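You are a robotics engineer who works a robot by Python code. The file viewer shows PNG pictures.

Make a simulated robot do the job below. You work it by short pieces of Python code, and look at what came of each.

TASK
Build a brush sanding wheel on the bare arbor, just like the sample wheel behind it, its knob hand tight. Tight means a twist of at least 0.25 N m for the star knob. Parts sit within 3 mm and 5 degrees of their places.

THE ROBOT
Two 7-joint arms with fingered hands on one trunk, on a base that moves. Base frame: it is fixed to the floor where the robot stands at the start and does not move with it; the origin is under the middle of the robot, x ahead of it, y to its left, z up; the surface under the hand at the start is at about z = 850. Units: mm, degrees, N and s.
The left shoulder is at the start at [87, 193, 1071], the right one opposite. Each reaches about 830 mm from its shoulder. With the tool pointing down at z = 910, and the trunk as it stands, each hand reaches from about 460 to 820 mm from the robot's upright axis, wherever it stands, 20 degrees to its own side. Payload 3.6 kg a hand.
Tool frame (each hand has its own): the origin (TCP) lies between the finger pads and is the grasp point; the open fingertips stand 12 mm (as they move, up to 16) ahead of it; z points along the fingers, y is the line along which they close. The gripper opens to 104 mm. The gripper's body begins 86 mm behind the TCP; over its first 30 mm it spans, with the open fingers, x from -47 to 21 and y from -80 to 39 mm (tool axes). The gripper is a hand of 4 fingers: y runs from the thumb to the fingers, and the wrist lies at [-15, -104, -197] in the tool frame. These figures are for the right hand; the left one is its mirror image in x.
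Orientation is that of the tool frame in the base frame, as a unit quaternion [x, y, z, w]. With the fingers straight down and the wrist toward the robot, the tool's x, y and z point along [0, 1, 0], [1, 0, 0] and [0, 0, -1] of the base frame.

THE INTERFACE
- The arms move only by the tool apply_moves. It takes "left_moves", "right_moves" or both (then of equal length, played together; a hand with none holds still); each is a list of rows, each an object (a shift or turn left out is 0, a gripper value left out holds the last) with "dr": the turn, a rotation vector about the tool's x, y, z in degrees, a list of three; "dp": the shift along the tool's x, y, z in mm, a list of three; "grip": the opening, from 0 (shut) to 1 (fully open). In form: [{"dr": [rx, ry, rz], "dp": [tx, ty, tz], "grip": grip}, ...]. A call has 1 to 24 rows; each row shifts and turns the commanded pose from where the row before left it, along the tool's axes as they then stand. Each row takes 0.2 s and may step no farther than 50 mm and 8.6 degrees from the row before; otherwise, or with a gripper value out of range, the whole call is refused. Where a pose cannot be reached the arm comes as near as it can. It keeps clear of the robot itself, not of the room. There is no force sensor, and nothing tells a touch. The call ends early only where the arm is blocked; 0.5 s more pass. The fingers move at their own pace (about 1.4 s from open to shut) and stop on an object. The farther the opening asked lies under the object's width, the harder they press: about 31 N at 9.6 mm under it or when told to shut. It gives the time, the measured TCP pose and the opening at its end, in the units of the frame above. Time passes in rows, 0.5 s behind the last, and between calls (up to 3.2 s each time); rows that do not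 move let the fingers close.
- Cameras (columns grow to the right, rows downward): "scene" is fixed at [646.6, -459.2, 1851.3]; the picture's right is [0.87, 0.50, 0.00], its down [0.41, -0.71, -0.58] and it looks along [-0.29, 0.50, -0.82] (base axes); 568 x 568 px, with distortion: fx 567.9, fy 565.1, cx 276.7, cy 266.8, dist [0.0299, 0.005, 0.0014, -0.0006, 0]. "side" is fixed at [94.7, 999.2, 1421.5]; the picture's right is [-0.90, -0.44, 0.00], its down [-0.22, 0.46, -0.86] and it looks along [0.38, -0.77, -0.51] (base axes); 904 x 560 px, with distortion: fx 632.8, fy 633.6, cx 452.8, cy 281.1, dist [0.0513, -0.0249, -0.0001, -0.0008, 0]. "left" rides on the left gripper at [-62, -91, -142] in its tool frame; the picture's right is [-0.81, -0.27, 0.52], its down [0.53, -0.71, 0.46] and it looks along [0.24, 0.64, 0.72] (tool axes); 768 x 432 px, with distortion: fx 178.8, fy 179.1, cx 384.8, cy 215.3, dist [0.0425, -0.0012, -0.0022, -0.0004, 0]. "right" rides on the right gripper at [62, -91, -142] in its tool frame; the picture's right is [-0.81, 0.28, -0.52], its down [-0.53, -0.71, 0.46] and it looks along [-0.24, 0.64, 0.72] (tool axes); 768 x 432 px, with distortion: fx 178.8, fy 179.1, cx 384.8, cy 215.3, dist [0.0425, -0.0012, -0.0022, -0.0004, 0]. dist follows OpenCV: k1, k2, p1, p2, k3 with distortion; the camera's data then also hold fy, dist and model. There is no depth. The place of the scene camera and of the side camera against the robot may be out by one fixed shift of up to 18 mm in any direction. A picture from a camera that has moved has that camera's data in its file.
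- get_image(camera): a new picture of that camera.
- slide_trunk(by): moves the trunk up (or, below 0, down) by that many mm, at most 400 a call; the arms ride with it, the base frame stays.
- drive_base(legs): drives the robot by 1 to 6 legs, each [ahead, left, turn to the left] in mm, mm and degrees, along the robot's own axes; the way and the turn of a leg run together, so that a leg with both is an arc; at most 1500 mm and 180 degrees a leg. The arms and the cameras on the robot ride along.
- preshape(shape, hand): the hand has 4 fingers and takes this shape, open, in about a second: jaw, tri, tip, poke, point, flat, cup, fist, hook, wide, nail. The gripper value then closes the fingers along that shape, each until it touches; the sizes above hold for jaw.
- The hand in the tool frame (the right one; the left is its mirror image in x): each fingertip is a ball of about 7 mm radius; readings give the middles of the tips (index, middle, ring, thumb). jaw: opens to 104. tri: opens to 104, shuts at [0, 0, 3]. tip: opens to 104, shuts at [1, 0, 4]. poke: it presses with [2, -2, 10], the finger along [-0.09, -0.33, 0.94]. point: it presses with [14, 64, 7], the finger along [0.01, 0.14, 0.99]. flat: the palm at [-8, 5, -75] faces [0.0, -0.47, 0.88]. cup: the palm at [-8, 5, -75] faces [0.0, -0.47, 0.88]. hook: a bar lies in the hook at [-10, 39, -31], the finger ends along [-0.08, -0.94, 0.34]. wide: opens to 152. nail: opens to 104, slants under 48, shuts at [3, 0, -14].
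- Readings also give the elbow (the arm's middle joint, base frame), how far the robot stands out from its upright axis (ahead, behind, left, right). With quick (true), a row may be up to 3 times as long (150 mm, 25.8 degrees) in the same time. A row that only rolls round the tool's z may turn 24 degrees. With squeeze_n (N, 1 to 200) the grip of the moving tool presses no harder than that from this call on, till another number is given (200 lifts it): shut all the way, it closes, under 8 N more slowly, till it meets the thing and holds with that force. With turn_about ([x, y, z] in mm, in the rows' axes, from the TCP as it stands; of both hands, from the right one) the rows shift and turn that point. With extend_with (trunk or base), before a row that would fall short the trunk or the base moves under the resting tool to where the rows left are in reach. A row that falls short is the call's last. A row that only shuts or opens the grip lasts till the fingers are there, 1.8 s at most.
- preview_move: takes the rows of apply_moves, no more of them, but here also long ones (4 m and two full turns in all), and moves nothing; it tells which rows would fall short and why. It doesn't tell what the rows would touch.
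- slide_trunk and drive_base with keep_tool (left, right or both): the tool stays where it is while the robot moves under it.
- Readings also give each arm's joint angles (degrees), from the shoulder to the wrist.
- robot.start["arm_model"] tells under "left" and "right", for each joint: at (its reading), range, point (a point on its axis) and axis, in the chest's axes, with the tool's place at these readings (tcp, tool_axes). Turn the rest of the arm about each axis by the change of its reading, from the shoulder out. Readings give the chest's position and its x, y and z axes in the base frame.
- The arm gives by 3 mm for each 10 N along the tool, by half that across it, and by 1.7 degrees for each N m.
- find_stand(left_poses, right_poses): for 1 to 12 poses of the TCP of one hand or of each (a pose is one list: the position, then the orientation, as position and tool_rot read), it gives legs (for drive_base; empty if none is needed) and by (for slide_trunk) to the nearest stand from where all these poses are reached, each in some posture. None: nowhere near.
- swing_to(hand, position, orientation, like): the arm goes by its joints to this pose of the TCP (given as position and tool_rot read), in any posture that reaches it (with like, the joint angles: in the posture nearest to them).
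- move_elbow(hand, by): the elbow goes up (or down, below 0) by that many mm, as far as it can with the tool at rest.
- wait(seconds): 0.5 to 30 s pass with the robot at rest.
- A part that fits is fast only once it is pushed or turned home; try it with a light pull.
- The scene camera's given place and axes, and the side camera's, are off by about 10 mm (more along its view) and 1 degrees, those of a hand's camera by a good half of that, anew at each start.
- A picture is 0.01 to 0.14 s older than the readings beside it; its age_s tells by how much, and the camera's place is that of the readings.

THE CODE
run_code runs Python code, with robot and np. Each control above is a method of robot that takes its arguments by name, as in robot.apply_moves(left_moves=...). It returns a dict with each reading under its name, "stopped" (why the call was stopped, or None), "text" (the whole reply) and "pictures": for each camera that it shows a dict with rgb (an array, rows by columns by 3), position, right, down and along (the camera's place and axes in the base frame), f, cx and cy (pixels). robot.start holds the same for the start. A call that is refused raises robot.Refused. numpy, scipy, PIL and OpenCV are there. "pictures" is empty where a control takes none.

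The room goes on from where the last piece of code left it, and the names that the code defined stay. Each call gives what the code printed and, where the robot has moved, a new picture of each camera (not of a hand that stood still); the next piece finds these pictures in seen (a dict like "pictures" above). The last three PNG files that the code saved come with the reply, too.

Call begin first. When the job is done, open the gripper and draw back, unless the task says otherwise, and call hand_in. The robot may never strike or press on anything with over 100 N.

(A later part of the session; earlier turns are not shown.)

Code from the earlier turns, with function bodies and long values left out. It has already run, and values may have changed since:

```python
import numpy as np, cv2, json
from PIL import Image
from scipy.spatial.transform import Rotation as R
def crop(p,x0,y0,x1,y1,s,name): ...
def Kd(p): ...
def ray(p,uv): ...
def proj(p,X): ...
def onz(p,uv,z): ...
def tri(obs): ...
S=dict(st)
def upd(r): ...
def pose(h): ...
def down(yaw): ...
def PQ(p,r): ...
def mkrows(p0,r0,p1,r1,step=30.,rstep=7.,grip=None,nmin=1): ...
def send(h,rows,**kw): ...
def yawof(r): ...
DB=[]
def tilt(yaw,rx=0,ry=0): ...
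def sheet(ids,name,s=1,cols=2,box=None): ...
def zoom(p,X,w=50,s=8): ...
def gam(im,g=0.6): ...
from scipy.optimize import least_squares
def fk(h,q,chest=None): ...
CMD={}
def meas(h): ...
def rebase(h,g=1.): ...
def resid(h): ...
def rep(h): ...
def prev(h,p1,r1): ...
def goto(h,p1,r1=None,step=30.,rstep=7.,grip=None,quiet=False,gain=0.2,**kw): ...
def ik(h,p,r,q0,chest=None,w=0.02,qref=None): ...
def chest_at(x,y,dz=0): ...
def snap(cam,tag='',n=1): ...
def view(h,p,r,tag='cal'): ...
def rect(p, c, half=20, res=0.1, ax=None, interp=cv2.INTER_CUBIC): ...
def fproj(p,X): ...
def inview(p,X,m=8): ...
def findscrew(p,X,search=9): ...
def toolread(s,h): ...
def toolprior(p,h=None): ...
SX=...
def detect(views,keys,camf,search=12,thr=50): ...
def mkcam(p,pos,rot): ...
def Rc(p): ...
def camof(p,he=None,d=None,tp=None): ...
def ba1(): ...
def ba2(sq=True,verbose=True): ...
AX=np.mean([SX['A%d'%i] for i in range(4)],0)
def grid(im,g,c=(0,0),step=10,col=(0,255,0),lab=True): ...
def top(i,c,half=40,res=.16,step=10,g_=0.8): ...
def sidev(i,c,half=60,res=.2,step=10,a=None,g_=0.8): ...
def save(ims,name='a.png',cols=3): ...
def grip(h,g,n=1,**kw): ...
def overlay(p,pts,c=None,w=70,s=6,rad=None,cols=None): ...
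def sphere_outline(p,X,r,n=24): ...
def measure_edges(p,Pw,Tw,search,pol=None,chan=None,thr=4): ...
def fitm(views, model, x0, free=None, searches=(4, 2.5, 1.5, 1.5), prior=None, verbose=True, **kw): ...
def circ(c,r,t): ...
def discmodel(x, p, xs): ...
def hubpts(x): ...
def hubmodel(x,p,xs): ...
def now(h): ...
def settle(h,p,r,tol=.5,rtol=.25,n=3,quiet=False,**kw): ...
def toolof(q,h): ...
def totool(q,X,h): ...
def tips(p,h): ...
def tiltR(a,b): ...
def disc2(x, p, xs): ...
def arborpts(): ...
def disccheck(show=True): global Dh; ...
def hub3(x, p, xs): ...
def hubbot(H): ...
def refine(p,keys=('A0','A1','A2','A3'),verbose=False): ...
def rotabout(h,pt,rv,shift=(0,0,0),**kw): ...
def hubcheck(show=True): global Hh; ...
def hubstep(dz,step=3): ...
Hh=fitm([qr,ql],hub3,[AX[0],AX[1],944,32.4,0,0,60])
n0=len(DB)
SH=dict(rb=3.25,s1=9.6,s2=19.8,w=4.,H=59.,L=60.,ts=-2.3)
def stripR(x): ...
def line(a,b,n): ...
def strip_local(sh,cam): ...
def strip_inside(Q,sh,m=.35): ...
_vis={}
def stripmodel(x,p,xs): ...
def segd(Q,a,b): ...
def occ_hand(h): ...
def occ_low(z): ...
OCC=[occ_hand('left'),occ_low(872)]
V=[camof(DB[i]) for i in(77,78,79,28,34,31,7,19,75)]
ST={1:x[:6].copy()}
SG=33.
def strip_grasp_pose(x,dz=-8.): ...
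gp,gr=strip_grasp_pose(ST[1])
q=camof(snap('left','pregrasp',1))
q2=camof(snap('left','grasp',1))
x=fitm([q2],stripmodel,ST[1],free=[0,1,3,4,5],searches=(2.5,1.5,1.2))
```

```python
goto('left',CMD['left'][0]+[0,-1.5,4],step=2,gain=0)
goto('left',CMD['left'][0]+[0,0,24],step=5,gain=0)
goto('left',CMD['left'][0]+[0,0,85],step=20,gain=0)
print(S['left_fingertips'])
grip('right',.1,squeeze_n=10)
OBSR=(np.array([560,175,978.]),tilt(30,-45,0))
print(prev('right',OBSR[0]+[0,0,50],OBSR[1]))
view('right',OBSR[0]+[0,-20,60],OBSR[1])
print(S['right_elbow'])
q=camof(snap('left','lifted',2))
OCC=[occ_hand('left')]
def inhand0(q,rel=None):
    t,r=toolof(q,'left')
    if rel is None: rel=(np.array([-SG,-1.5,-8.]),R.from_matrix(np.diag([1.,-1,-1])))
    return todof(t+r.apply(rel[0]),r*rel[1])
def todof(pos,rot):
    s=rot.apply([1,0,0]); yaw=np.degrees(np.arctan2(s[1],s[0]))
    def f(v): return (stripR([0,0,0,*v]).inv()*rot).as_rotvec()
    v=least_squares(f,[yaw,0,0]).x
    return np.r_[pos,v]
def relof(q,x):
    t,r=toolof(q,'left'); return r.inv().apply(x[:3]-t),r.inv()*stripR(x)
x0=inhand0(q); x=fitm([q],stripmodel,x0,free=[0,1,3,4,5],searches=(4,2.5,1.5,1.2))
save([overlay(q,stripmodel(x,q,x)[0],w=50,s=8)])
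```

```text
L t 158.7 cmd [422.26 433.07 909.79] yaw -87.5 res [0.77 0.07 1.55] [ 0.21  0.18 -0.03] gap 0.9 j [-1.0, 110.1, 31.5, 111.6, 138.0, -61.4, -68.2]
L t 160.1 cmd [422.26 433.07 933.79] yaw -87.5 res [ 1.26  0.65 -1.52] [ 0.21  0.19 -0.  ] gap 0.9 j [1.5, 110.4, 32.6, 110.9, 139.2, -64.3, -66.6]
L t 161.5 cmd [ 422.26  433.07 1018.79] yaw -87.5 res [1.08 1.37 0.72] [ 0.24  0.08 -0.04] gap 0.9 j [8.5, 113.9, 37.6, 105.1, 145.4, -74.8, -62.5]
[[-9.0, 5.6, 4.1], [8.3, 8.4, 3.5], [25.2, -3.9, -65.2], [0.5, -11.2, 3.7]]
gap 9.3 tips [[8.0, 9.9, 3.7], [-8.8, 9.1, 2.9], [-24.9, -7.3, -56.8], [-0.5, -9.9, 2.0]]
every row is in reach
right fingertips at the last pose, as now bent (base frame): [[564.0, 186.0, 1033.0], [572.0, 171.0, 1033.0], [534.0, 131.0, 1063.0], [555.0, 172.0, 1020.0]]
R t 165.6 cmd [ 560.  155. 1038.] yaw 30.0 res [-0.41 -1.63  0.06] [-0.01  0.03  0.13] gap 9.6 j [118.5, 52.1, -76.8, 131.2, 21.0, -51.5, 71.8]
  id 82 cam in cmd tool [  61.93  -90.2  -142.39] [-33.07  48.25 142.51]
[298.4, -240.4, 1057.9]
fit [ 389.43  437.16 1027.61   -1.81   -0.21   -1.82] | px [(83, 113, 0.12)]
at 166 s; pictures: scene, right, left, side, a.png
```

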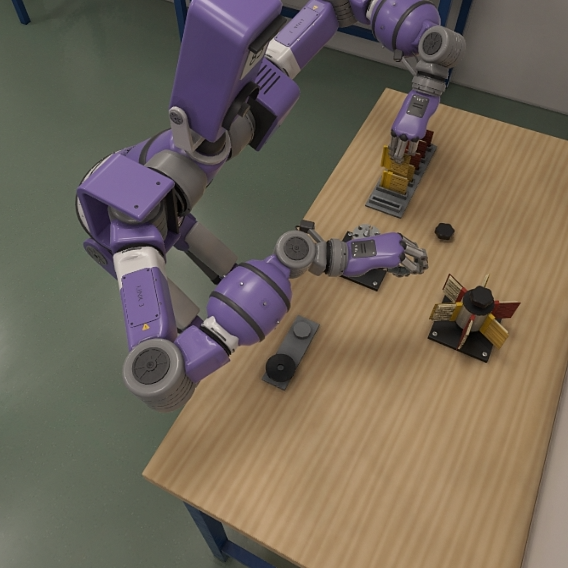

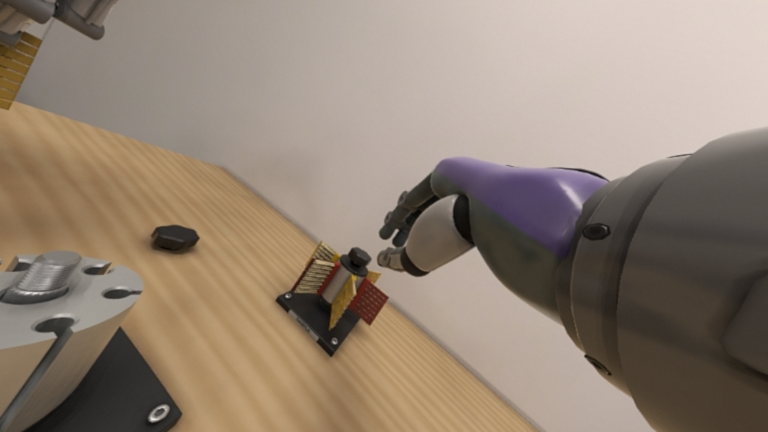

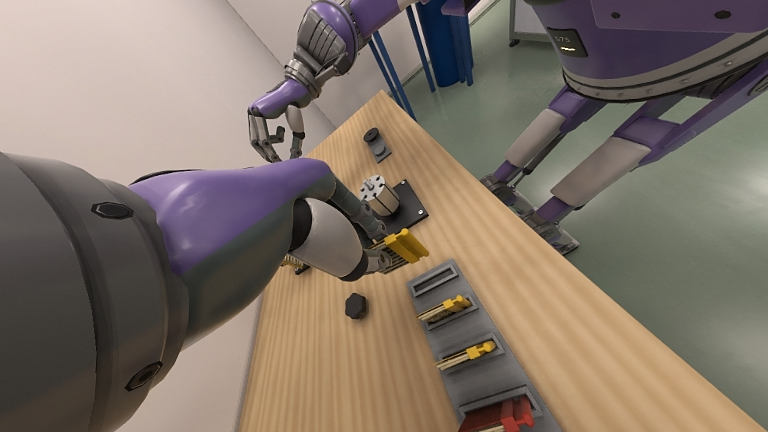

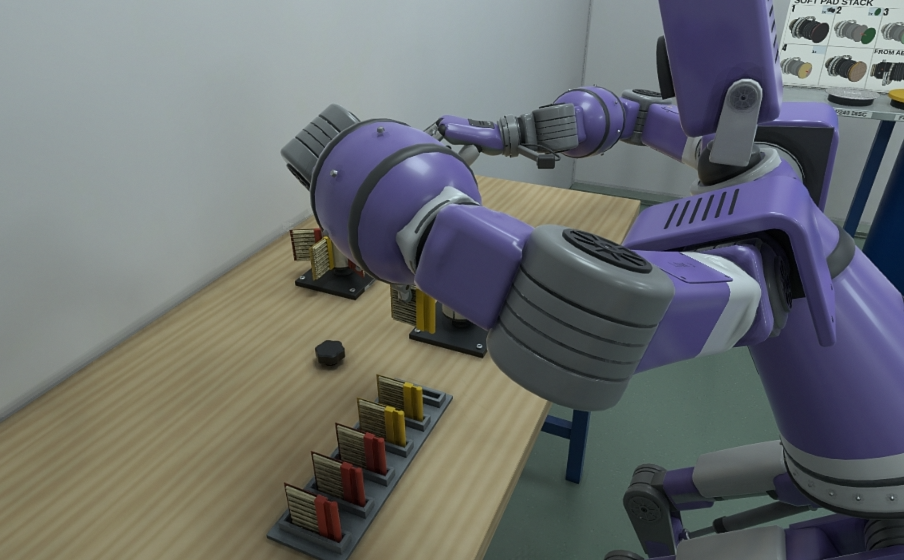

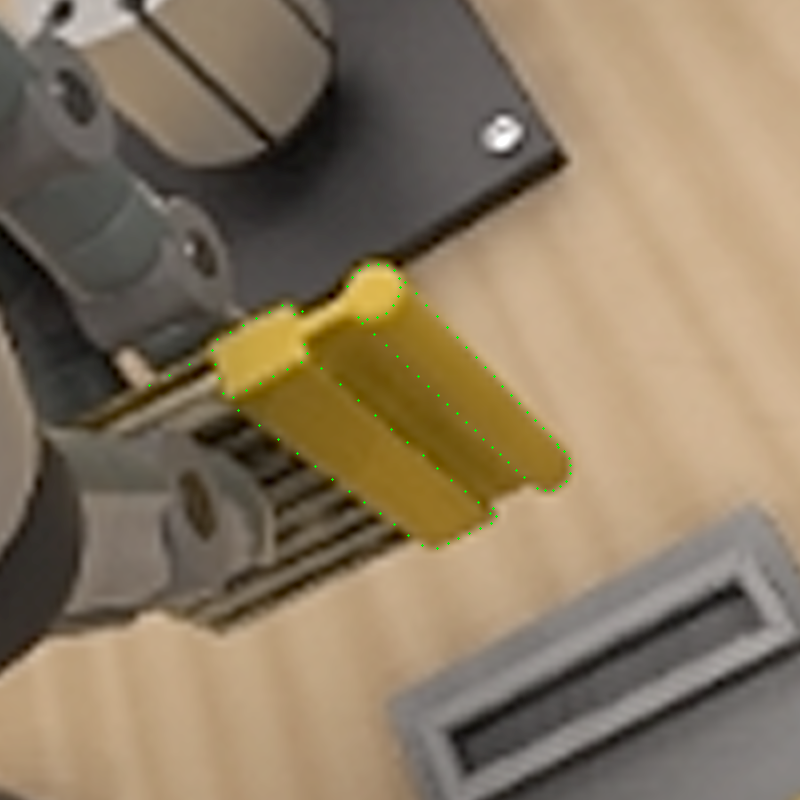

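```python
REL=relof(q,x); print(REL[0],(REL[1]*R.from_matrix(np.diag([1.,-1,-1]))).as_rotvec(degrees=True))
def fakecam(h,p,r):
    d=dict(DB[82] if h=='right' else DB[83]); d.pop('d',None); return camof(d,tp=(np.array(p,float),r))
KH=np.array([AX[0]+21*np.cos(np.radians(32.8)),AX[1]+21*np.sin(np.radians(32.8)),944.7])
for p,r in [([560,175,978],tilt(30,-45,0)),([560,175,990],tilt(35,-45,0)),([555,180,985],tilt(40,-45,0)),([550,170,985],tilt(35,-40,0)),([545,180,975],tilt(35,-45,0)),([540,170,975],tilt(40,-40,0))]:
    c=fakecam('right',p,r); d=KH-c['position']
    print(p,'cam',c['position'],'az %.0f el %.0f dist %.0f'%(np.degrees(np.arctan2(d[1],d[0])),np.degrees(np.arcsin(d[2]/np.linalg.norm(d))),np.linalg.norm(d)),fproj(c,[KH,KH+[0,0,65],KH+[50,33,0],[AX[0]-25,AX[1]+15,944],SX['A1'],SX['A0']]).round().tolist())
    print('   ',ik('right',np.array(p,float),r,np.array(S['right_joint angles']))[0].round(),fk('right',ik('right',np.array(p,float),r,np.array(S['right_joint angles']))[0])[2][3].round())
```

```text
[-33.06  -4.25  -7.99] [-0.42  1.88  4.23]
[560, 175, 978] cam [ 386.21  147.79 1008.11] az 61 el -24 dist 155 [[175.0, 203.0], [237.0, 101.0], [237.0, 193.0], [-40.0, 172.0], [227.0, 362.0], [-722.0, 976.0]]
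    [109.  48. -79. 130.   7. -53.  76.] [ 310. -224. 1017.]
[560, 175, 990] cam [ 389.24  132.75 1020.11] az 64 el -26 dist 171 [[177.0, 214.0], [234.0, 124.0], [241.0, 204.0], [1.0, 191.0], [218.0, 367.0], [-591.0, 821.0]]
    [111.  50. -79. 129.  12. -45.  73.] [ 303. -233. 1028.]
[555, 180, 985] cam [ 388.57  123.03 1015.11] az 66 el -23 dist 177 [[208.0, 209.0], [258.0, 129.0], [261.0, 204.0], [80.0, 184.0], [235.0, 353.0], [-377.0, 643.0]]
    [111.  51. -79. 127.  14. -37.  70.] [ 298. -238. 1028.]
[550, 170, 985] cam [ 381.9   129.61 1029.3 ] az 62 el -28 dist 180 [[203.0, 208.0], [248.0, 126.0], [256.0, 196.0], [71.0, 191.0], [242.0, 336.0], [-215.0, 579.0]]
    [115.  51. -81. 130.  21. -47.  69.] [ 303. -236. 1043.]
[545, 180, 975] cam [ 374.24  137.75 1005.11] az 59 el -21 dist 167 [[224.0, 203.0], [275.0, 122.0], [268.0, 198.0], [104.0, 179.0], [256.0, 342.0], [-254.0, 631.0]]
    [108.  50. -79. 132.   8. -47.  74.] [ 301. -232. 1016.]
[540, 170, 975] cam [ 376.06  115.12 1019.3 ] az 63 el -23 dist 190 [[237.0, 196.0], [277.0, 125.0], [279.0, 192.0], [146.0, 175.0], [264.0, 315.0], [-44.0, 436.0]]
    [115.  54. -82. 130.  22. -39.  67.] [ 292. -246. 1042.]
at 166 s; pictures: none, as the robot has not moved
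```

```python
OBSR=(np.array([560,175,985.]),tilt(31,-45,0))
view('right',*OBSR)
def occ_hub(Q,p): return ((np.hypot(Q[...,0]-Hh[0],Q[...,1]-Hh[1])<29)&(Q[...,2]<Hh[2]))|((np.hypot(Q[...,0]-AX[0],Q[...,1]-AX[1])<6)&(Q[...,2]<965))
OCC=[occ_hand('left'),occ_hub]
def tool_for(xgoal,rel):
    r=stripR(xgoal)*rel[1].inv(); return np.array(xgoal[:3])-r.apply(rel[0]),r
def goal(H,dz,k=0):
    a=np.radians(H[3]); return np.array([H[0]+21*np.cos(a),H[1]+21*np.sin(a),H[2]+SH['H']+dz,H[3],0,0])
g=goal(Hh,35); p1,r1=tool_for(g,REL)
goto('left',p1+[10,50,0],r1,gain=0)
p1,r1=tool_for(goal(Hh,20),REL)
goto('left',p1,r1,step=15,gain=0)
ql=refine(snap('left','over',2),verbose=True);qr=refine(snap('right','over',2),verbose=True)
x=fitm([ql,qr],stripmodel,inhand0(ql,REL),searches=(4,2.5,1.5,1.2))
def show2(ql,qr,x,name='a.png',c=None):
    c=KH+[0,0,22] if c is None else c
    save([overlay(ql,np.vstack([stripmodel(x,ql,x)[0],hubpts([*Hh[:4],29,6.75,21,4.3])[0]]),c=c,w=50,s=7),overlay(qr,np.vstack([stripmodel(x,qr,x)[0],hubpts([*Hh[:4],29,6.75,21,4.3])[0]]),c=c,w=87,s=4)[:696,:696].repeat(1,0) if 0 else cv2.resize(overlay(qr,np.vstack([stripmodel(x,qr,x)[0],hubpts([*Hh[:4],29,6.75,21,4.3])[0]]),c=c,w=100,s=4),(700,700),interpolation=cv2.INTER_AREA)],name)
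show2(ql,qr,x)
Image.fromarray(gam(zoom(qr,KH+[5,3,14],60,9),.8)).save('b.png')
```

```text
R t 166.5 cmd [560. 175. 985.] yaw 31.0 res [ 0.99 -1.43  0.07] [-0.11 -0.17 -0.36] gap 9.6 j [109.0, 48.2, -77.8, 130.2, 8.6, -51.9, 74.4]
  id 84 cam in cmd tool [  62.68  -91.18 -139.83] [-33.96  48.09 142.39]
L t 167.9 cmd [ 494.01  337.29 1030.14] yaw -53.0 res [ 1.14 -0.11  2.51] [ 0.1  -0.07  0.18] gap 0.7 j [7.2, 132.8, 36.6, 107.7, 140.3, -46.3, -20.6]
L t 169.0 cmd [ 484.01  287.29 1015.14] yaw -53.0 res [ 0.96 -0.13 -0.52] [ 0.17 -0.18  0.01] gap 0.7 j [2.0, 135.4, 43.9, 113.0, 131.4, -41.6, -7.5]
refine 85 ['A0', 'A2', 'A3'] [-0.17  0.29 -0.08  0.02  0.01 -0.  ]
refine 86 ['A1'] [-0.2   0.19 -0.05  0.01  0.01 -0.  ]
fit [ 456.01  271.05 1023.72   31.43    0.49    0.51] | px [(85, 109, 0.21), (86, 76, 0.22)]
at 169 s; pictures: scene, right, left, side, a.png, b.png
```

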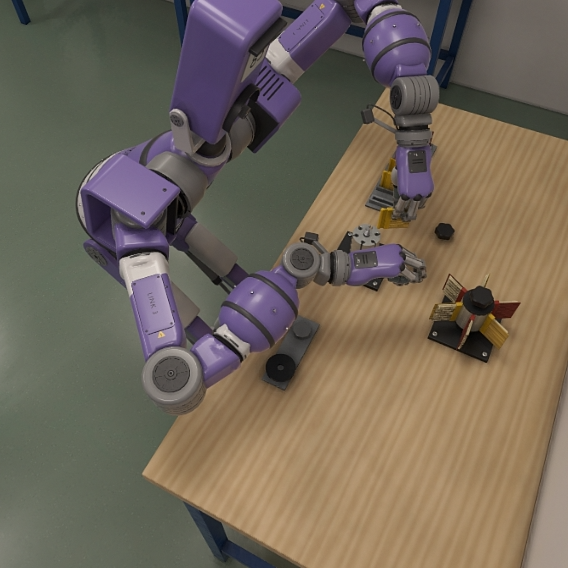

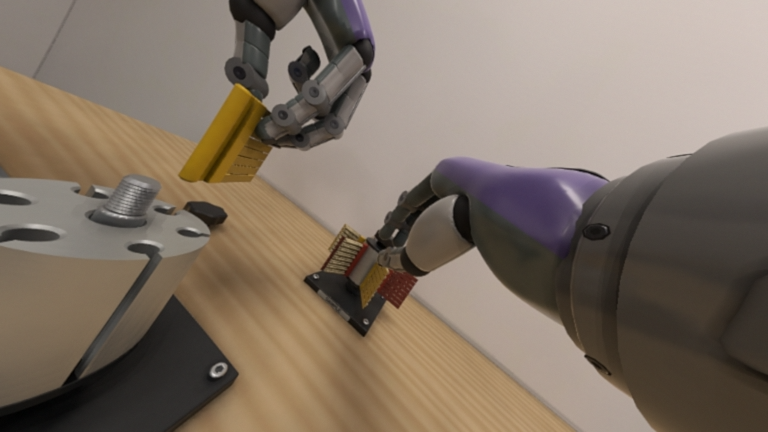

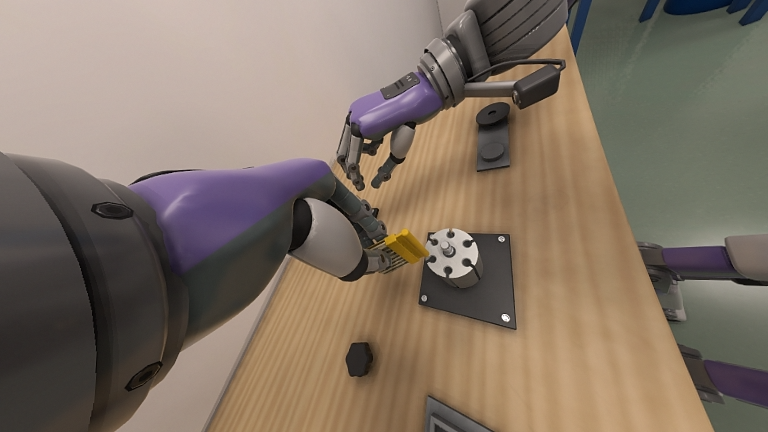

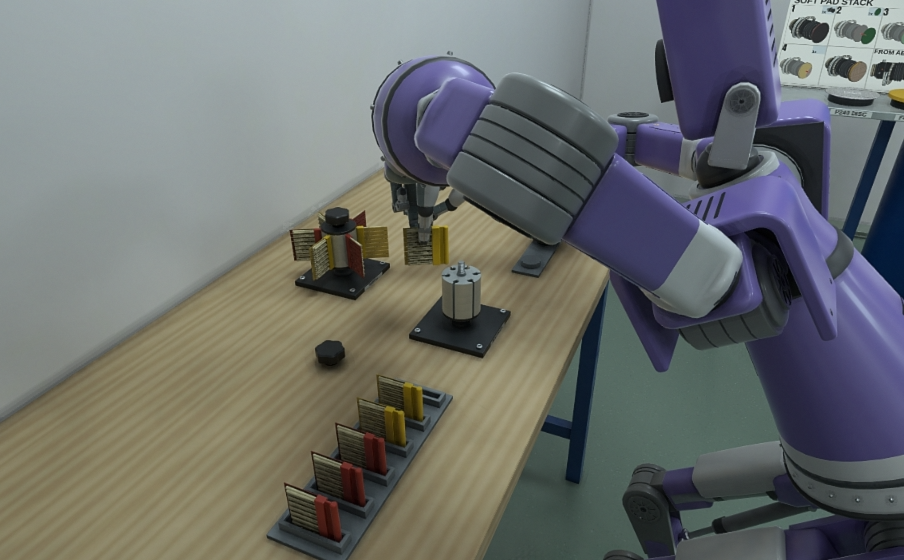

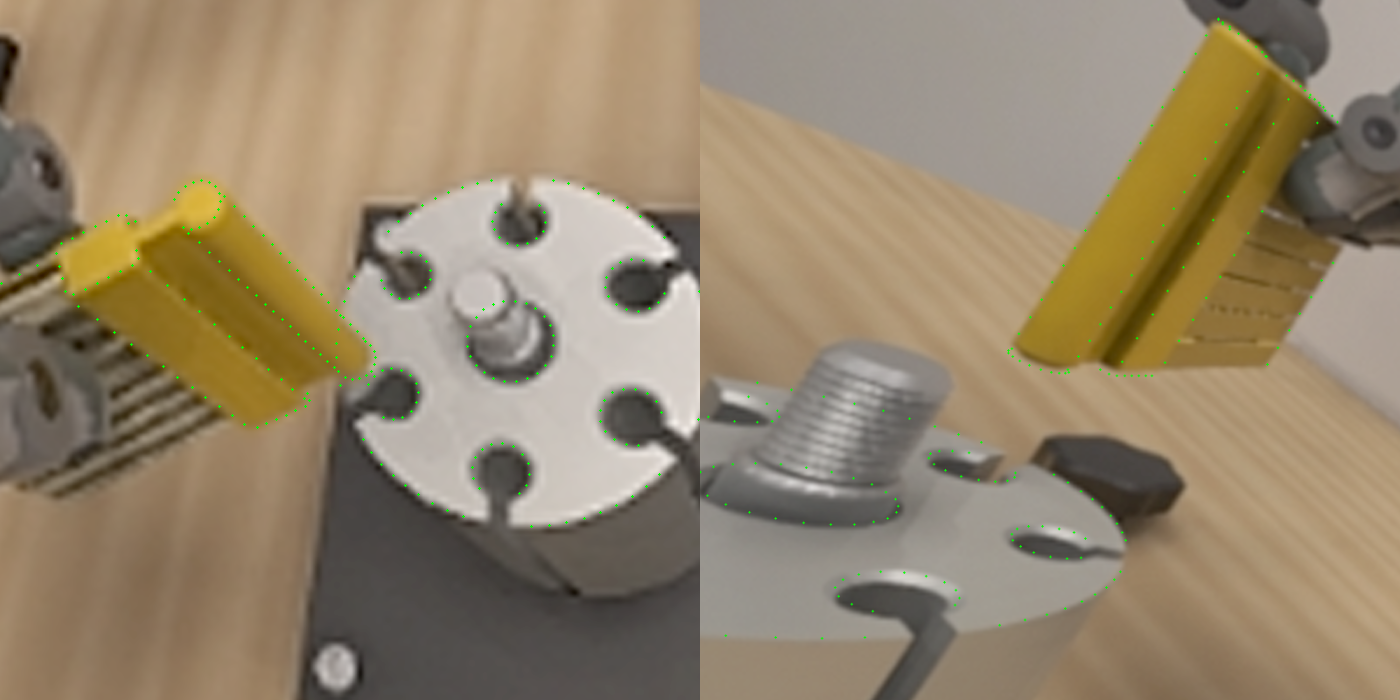

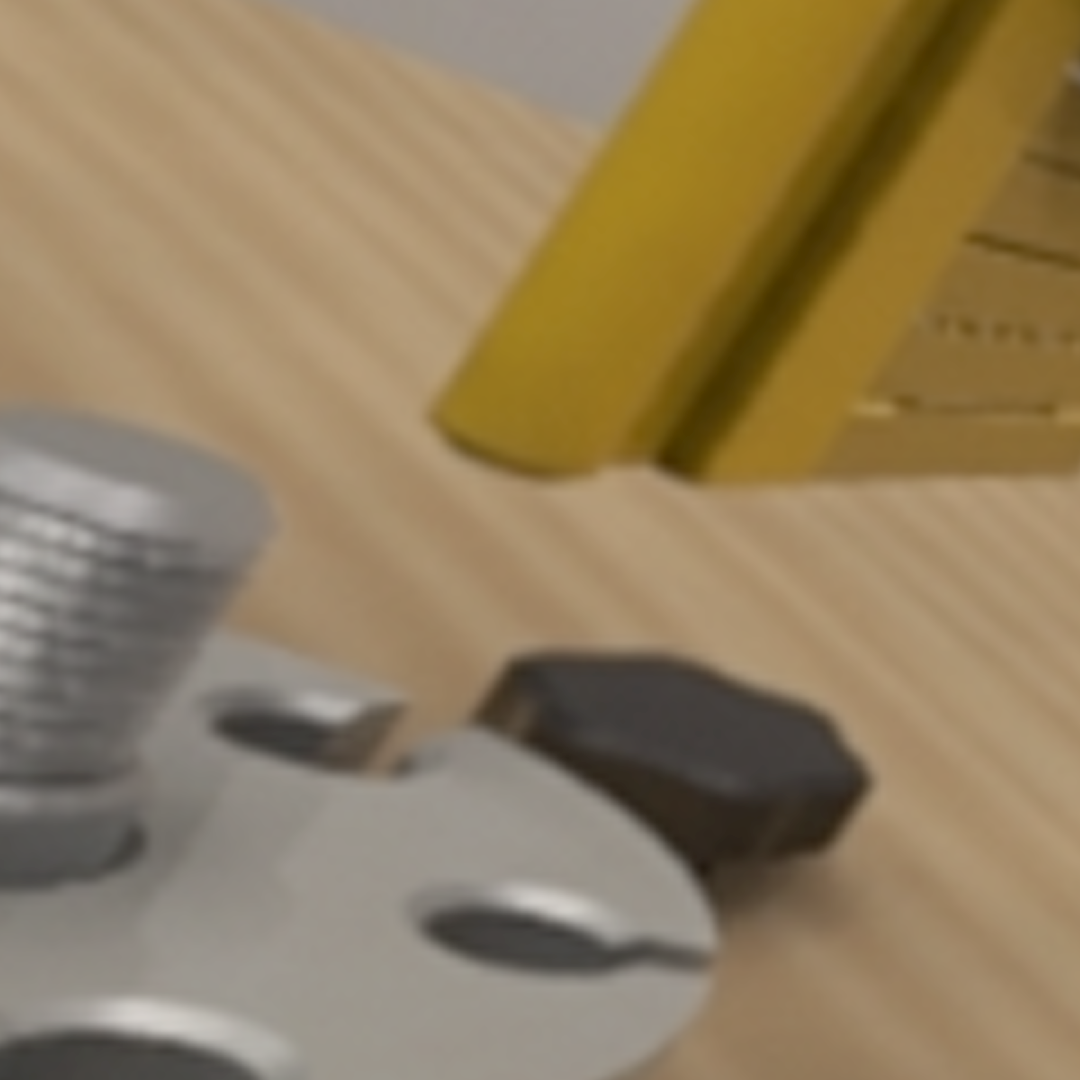

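```python
PLACED=[]   # angles of strips in the hub relative to the phase
HK=[4.0,1.0,21.]
def occ_strip(x):
    Rs=stripR(x).as_matrix()
    return lambda Q,p: strip_inside((Q-x[:3])@Rs,list(SH.values()),m=-1.0)
HOCC=[]
_hv={}
def hubloc(ph,hk,slots):
    rk,c,rc=hk; E=[];kind=[]
    tt=np.radians(ph+np.array([a+b for a in range(0,360,60) for b in range(9,52,3)])); E.append(circ([0,0,0],29,tt)); kind+=[(0,0,0)]*len(tt)
    for k in slots:
        a=np.radians(ph+60*k); cx,cy=rc*np.cos(a),rc*np.sin(a); tt=a+np.radians(np.arange(45,316,15))
        E.append(circ([cx,cy,-c],rk,tt)); kind+=[(1,cx,cy)]*len(tt)
        E.append(circ([cx,cy,0],rk+c,tt)); kind+=[(2,cx,cy)]*len(tt)
    return np.vstack([e[0] for e in E]),np.vstack([e[1] for e in E]),np.array(kind)
def hub4(x,p,xs): # cx,cy,z,phase[,rk,c,rc]
    slots=[k for k in range(6) if k not in PLACED]
    hk=x[4:7] if len(x)>4 else HK; hks=xs[4:7] if len(xs)>4 else HK
    key=(p['id'],xs.tobytes(),len(HOCC),tuple(slots))
    if key not in _hv:
        Pl,Tl,kd=hubloc(xs[3],hks,slots); cam=p['position']-xs[:3]; d=cam-Pl; d/=np.linalg.norm(d,axis=1,keepdims=True)
        ok=np.ones(len(Pl),bool); b=kd[:,0]==1
        e=Pl[b]+d[b]*(hks[1]/d[b,2])[:,None]; v=np.linalg.norm(e[:,:2]-kd[b,1:],axis=1)<hks[0]+hks[1]
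        ok[b]=v; ok[kd[:,0]==2]=~v
        u=np.r_[np.arange(.5,30,.5),np.arange(30,130,1.)]; Q=Pl[:,None]+u[None,:,None]*d[:,None]+xs[:3]
        hid=((np.hypot(Q[...,0]-AX[0],Q[...,1]-AX[1])<6.5)&(Q[...,2]<966)).any(1)
        for o in HOCC: hid|=o(Q,p).any(1)
        _hv[key]=ok&~hid
    ok=_hv[key]; Pl,Tl,_=hubloc(x[3],hk,slots)
    return Pl[ok]+x[:3],Tl[ok]
HOCC=[occ_hand('left'),occ_strip(x)]
h=fitm([ql,qr,camof(DB[74]),camof(DB[73])],hub4,list(Hh[:4])+HK,searches=(2,1.5,1.2))
x=fitm([ql,qr],stripmodel,list(x)+list(SH.values()),free=range(13),searches=(2,1.5,1.2))
save([overlay(ql,hub4(h,ql,h)[0],w=35,s=10),cv2.resize(overlay(qr,hub4(h,qr,h)[0],c=KH-[10,10,0],w=100,s=4),(700,700))])
```

```text
fit [437.59 259.27 944.73  32.88   3.9    1.06  20.92] | px [(85, 194, 0.29), (86, 155, 0.16), (74, 175, 0.12), (73, 196, 0.24)]
fit [ 455.41  270.71 1023.51   31.26    0.69    0.38    2.75    9.69   20.23    3.89   58.35   62.46   -1.39] | px [(85, 117, 0.17), (86, 89, 0.12)]
at 169 s; pictures: a.png
```

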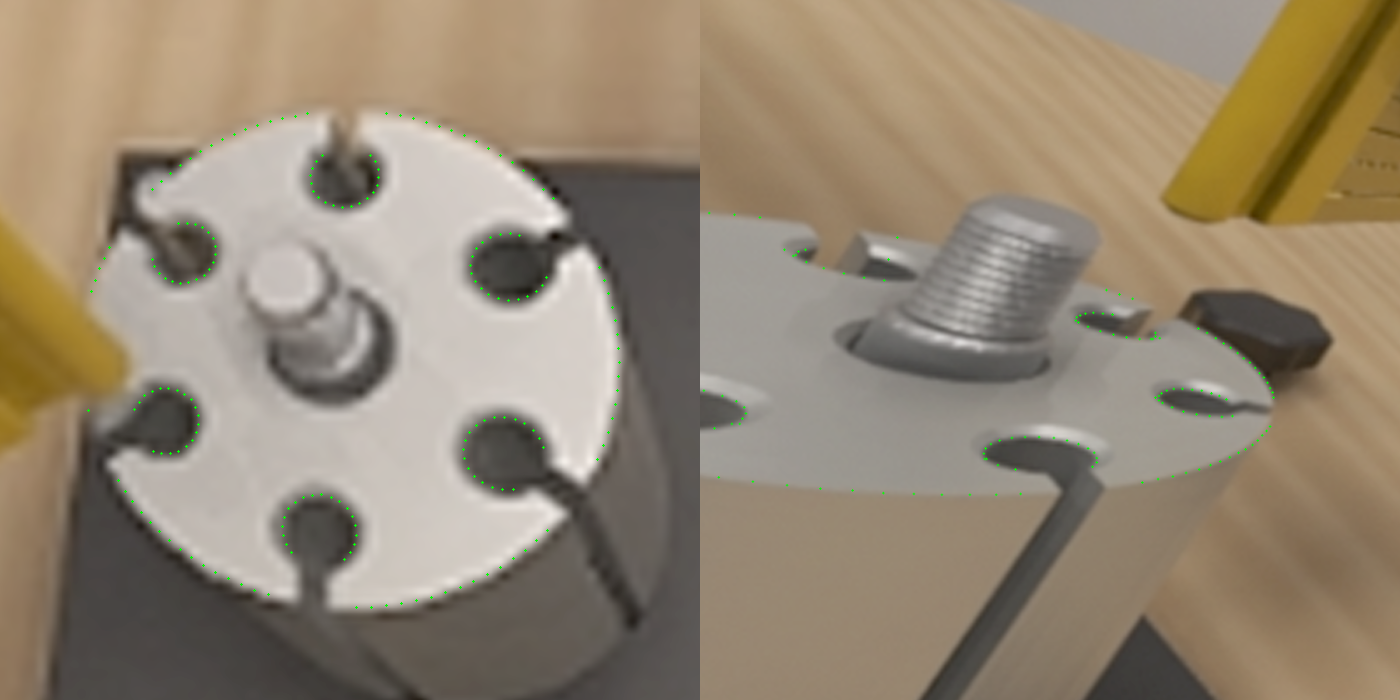

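```python
SH.update(rb=3.0,s1=9.5,s2=20.,w=3.9,H=58.7,L=60.5,ts=-2.0); HK=[3.9,1.0,21.]
Hh=np.r_[h[:4],0,0,60]; XS=x[:6].copy(); REL=relof(ql,XS)
def refine_hub(p,hx):
    q=camof(p); Pw,T=hub4(hx,q,hx); e,n,ok,b=measure_edges(q,Pw,T,1.5); d0=p.get('d',np.zeros(6)).copy()
    def f(d):
        c=camof(p,d=d); return np.r_[(((fproj(c,Pw)-e)*n).sum(1))[ok]/.6,(d-d0)[:3]/.3,(d-d0)[3:]/.05]
    p['d']=least_squares(f,d0,loss='cauchy',f_scale=1).x; return camof(p)
def striperr(x):
    Rz=R.from_euler('z',Hh[3],degrees=True); kh=Hh[:3]+Rz.apply([21,0,0])
    b=x[:3]+stripR(x).apply([0,0,-SH['H']]); top=x[:3]
    return Rz.inv().apply(b-kh),Rz.inv().apply(top-kh),(Rz.inv()*stripR(x)).as_rotvec(degrees=True)
def smeasure(show=True,n=1,tag='servo',wide=False):
    global XS,Hh,HOCC,REL,QL,QR
    pl=snap('left',tag,n);pr=snap('right',tag,n); ql=refine(pl);qr=refine(pr)
    x0=inhand0(ql,REL); HOCC=[occ_hand('left'),occ_strip(x0)]
    hx=fitm([ql,qr],hub4,Hh[:4],free=[0,1,3],searches=(4,2.5,1.5,1.2) if wide else (2,1.2),verbose=False); Hh[:4]=hx
    ql=refine_hub(pl,hx);qr=refine_hub(pr,hx)
    x0=inhand0(ql,REL)
    XS=fitm([ql,qr],stripmodel,x0,searches=(5,3.5,2.5,1.5,1.2) if wide else (3,2,1.2),verbose=False,prior=lambda y:(y-x0)*np.array([.1,.1,.1,.2,.2,.2]))
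    rel=relof(ql,XS); b,t,a=striperr(XS)
    print('  hub',Hh[:4],'| bottom(s,t,z)',b,'top',t,'rot',a,'| slip',rel[0]-REL[0],(REL[1].inv()*rel[1]).as_rotvec(degrees=True))
    REL=rel; QL,QR=ql,qr
    if show:
        c=KH+[0,0,np.clip(b[2]+15,0,25)]
        save([overlay(ql,np.vstack([stripmodel(XS,ql,XS)[0],hub4(hx,ql,hx)[0]]),c=c,w=50,s=7),cv2.resize(overlay(qr,np.vstack([stripmodel(XS,qr,XS)[0],hub4(hx,qr,hx)[0]]),c=c,w=90,s=4),(700,700),interpolation=cv2.INTER_AREA)])
    return b,t,a
def sservo(z,g=1.,ga=.8,step=4,off=(0,0),quiet=True):
    b,t,a=striperr(XS); Rz=R.from_euler('z',Hh[3],degrees=True)
    bw=XS[:3]+stripR(XS).apply([0,0,-SH['H']])
    return rotabout('left',bw,-ga*Rz.apply(a),shift=Rz.apply([g*(off[0]-b[0]),g*(off[1]-b[1]),z-b[2]]),step=step,quiet=quiet)
print(striperr(XS))
sservo(8); smeasure()
sservo(4); smeasure()
```

```text
(array([-0.19,  0.65, 20.09]), array([ 0.18, -0.06, 78.79]), array([ 0.7 ,  0.37, -1.62]))
  hub [437.58 259.18 944.73  32.86] | bottom(s,t,z) [-0.2   0.37  9.71] top [ 0.53  0.37 68.41] rot [ 0.    0.71 -0.55] | slip [ 0.39  0.21 -0.32] [ 0.01  0.23 -0.  ]
  hub [437.58 259.2  944.73  32.83] | bottom(s,t,z) [ 0.47 -0.17  4.21] top [ 0.68 -0.1  62.91] rot [-0.06  0.21  0.03] | slip [0.01 0.04 0.33] [-0.03  0.04  0.04]
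at 171 s; pictures: scene, left, side, a.png
```

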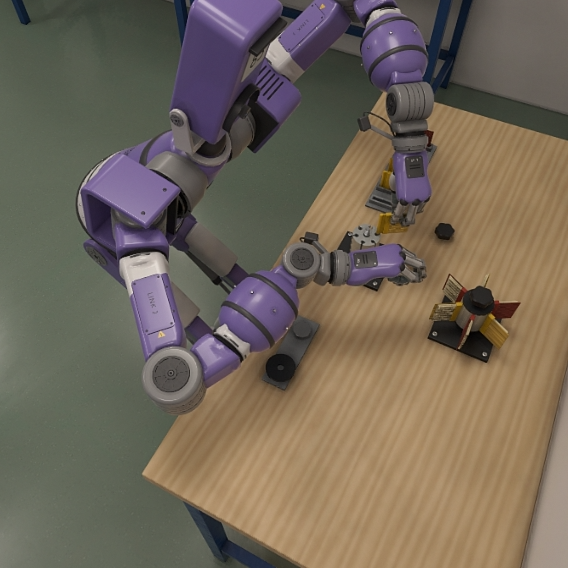

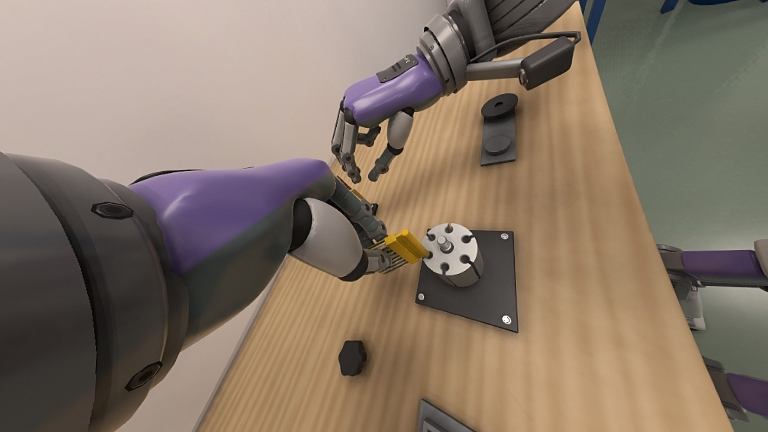

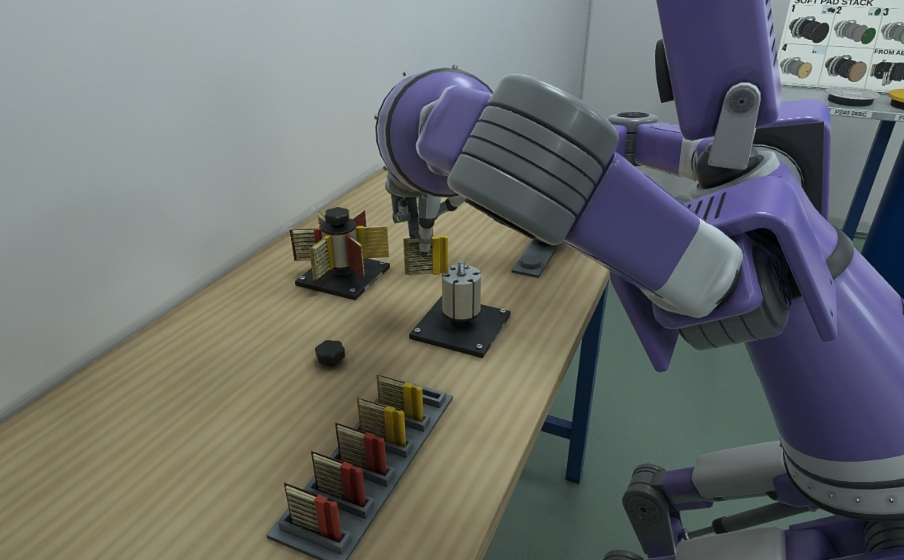

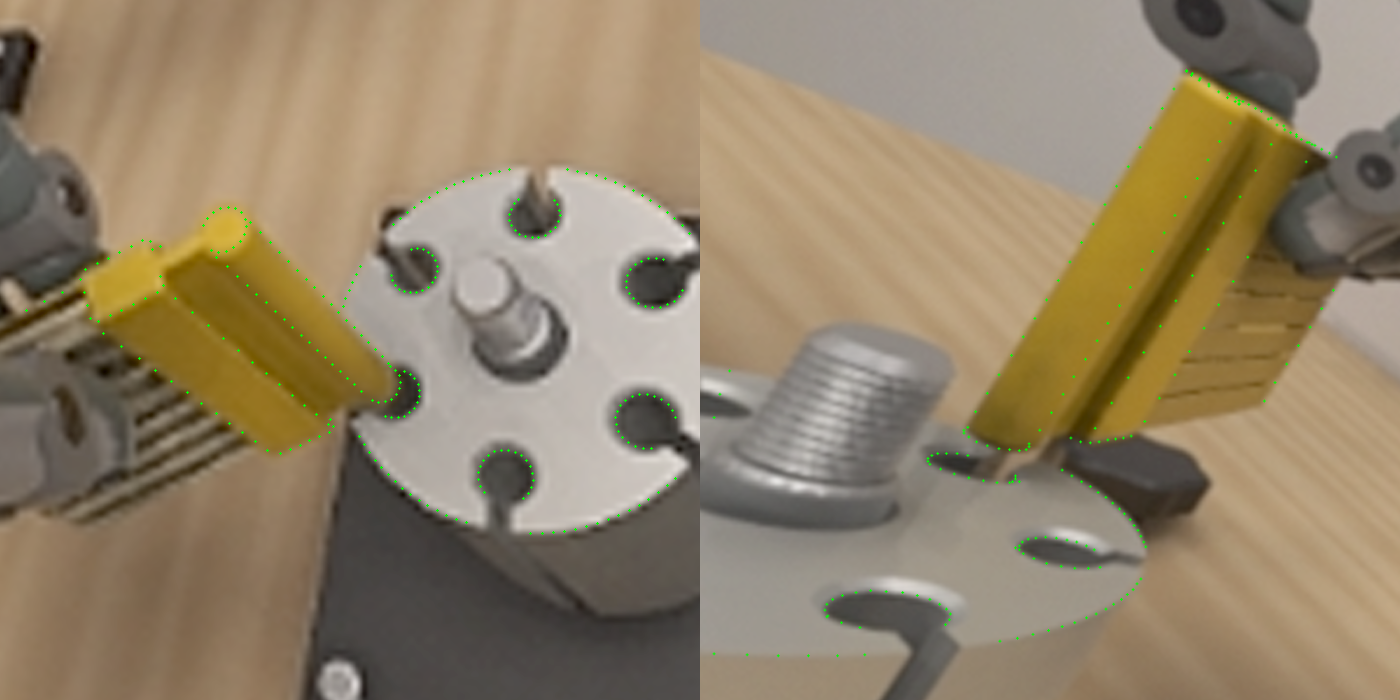

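```python
sservo(-4,g=.5,ga=0,step=1.5,quiet=False); b,t,a=smeasure()
if b[2]<-2:
    sservo(-20,g=.7,step=3,quiet=False); b,t,a=smeasure()
```

```text
L t 172.0 cmd [483.25 287.47 989.65] yaw -51.2 res [-0.11 -0.02 -0.64] [-0.2   0.18 -0.25] gap 0.0 j [1.8, 135.6, 40.4, 116.7, 127.1, -35.8, -3.7]
  hub [437.48 259.08 944.73  32.85] | bottom(s,t,z) [-1.39  0.18 -5.47] top [-0.81  1.19 53.21] rot [-1.    0.55 -1.52] | slip [ 0.18 -1.21  0.16] [-0.98  0.27 -1.48]
L t 173.4 cmd [483.82 287.71 975.37] yaw -50.0 res [ 0.05 -0.24  0.27] [ 0.09 -0.11 -0.03] gap 0.0 j [0.9, 136.6, 39.2, 118.2, 122.0, -33.6, 1.3]
  hub [437.62 259.36 944.73  32.98] | bottom(s,t,z) [ -0.34   0.38 -20.22] top [ 0.07  0.11 38.48] rot [ 0.26  0.41 -0.38] | slip [0.05 0.19 0.06] [ 0.34  0.73 -0.11]
at 173 s; pictures: scene, left, side, a.png
```

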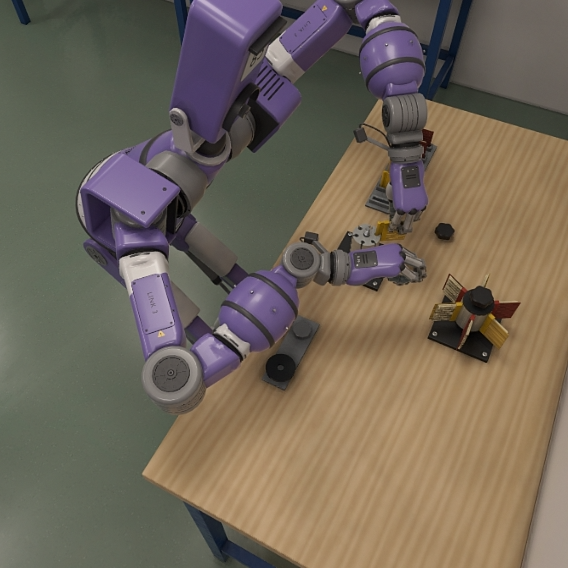

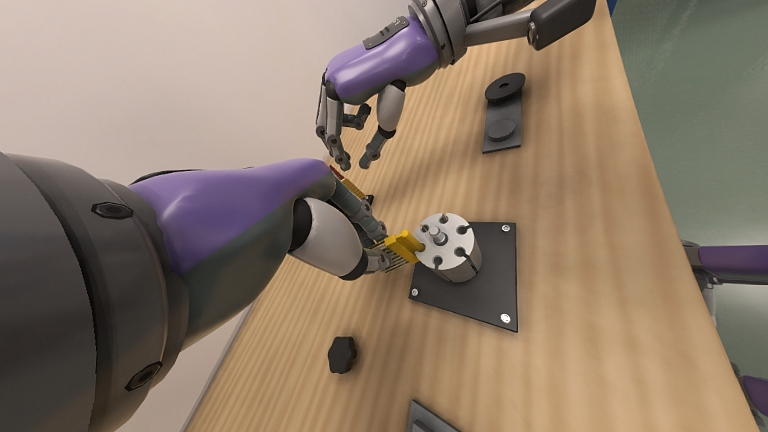

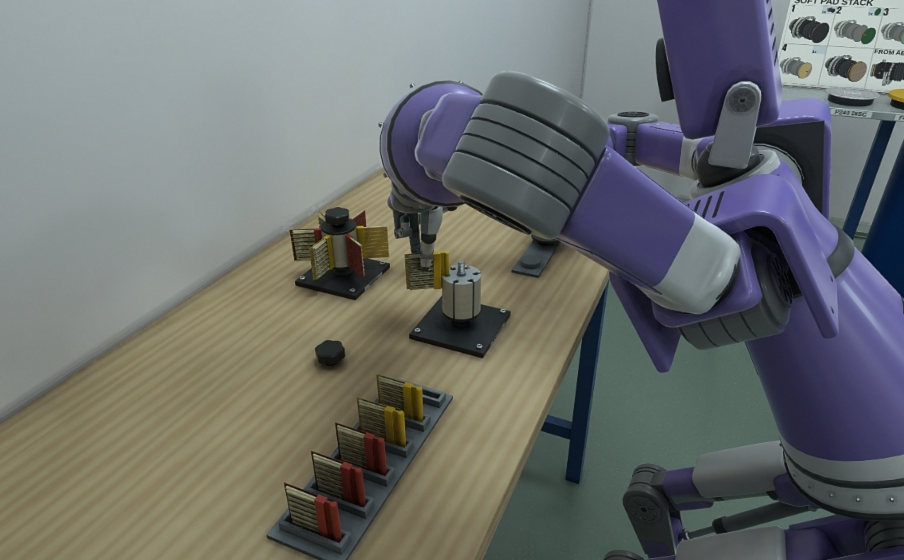

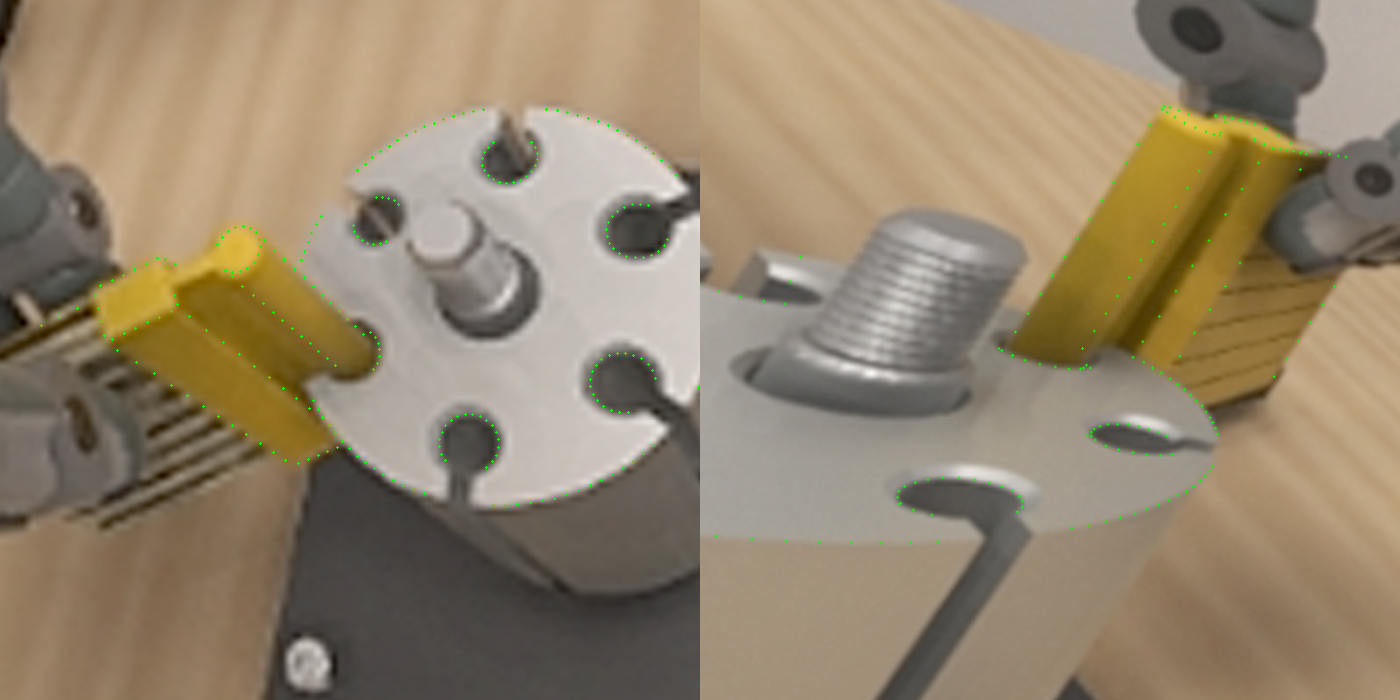

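```python
sservo(-42,g=.6,ga=.5,step=4,quiet=False); b,t,a=smeasure()
if b[2]<-38:
    sservo(-59,g=.6,ga=.5,step=3,quiet=False); b,t,a=smeasure()
print(S['left_fingertips'])
```

```text
L t 174.9 cmd [483.84 287.72 953.71] yaw -49.8 res [-1.49 -0.11  0.58] [ 0.08  0.09 -0.2 ] gap 0.0 j [-1.6, 135.9, 39.1, 119.7, 116.7, -31.6, 4.7]
  hub [437.48 259.26 944.73  33.67] | bottom(s,t,z) [  0.4    0.07 -41.68] top [-1.37 -0.11 16.99] rot [ 0.18 -1.73 -0.12] | slip [-0.51  0.17  0.2 ] [-0.04 -2.14  0.92]
L t 176.6 cmd [484.24 288.07 935.89] yaw -49.8 res [-0.12 -0.16 -0.12] [-0.19  0.13  0.23] gap 0.0 j [-3.8, 136.0, 37.7, 119.9, 114.9, -28.8, 5.6]
  hub [438.09 259.46 944.73  33.17] | bottom(s,t,z) [ -0.44  -0.64 -59.51] top [-0.08 -1.21 -0.81] rot [0.57 0.33 5.06] | slip [-0.07  1.2  -0.24] [0.7  0.99 4.21]
[[-9.0, 5.5, 4.4], [7.4, 8.6, 3.4], [25.2, -3.9, -65.2], [-1.1, -11.6, 3.2]]
at 177 s; pictures: scene, left, side, a.png
```

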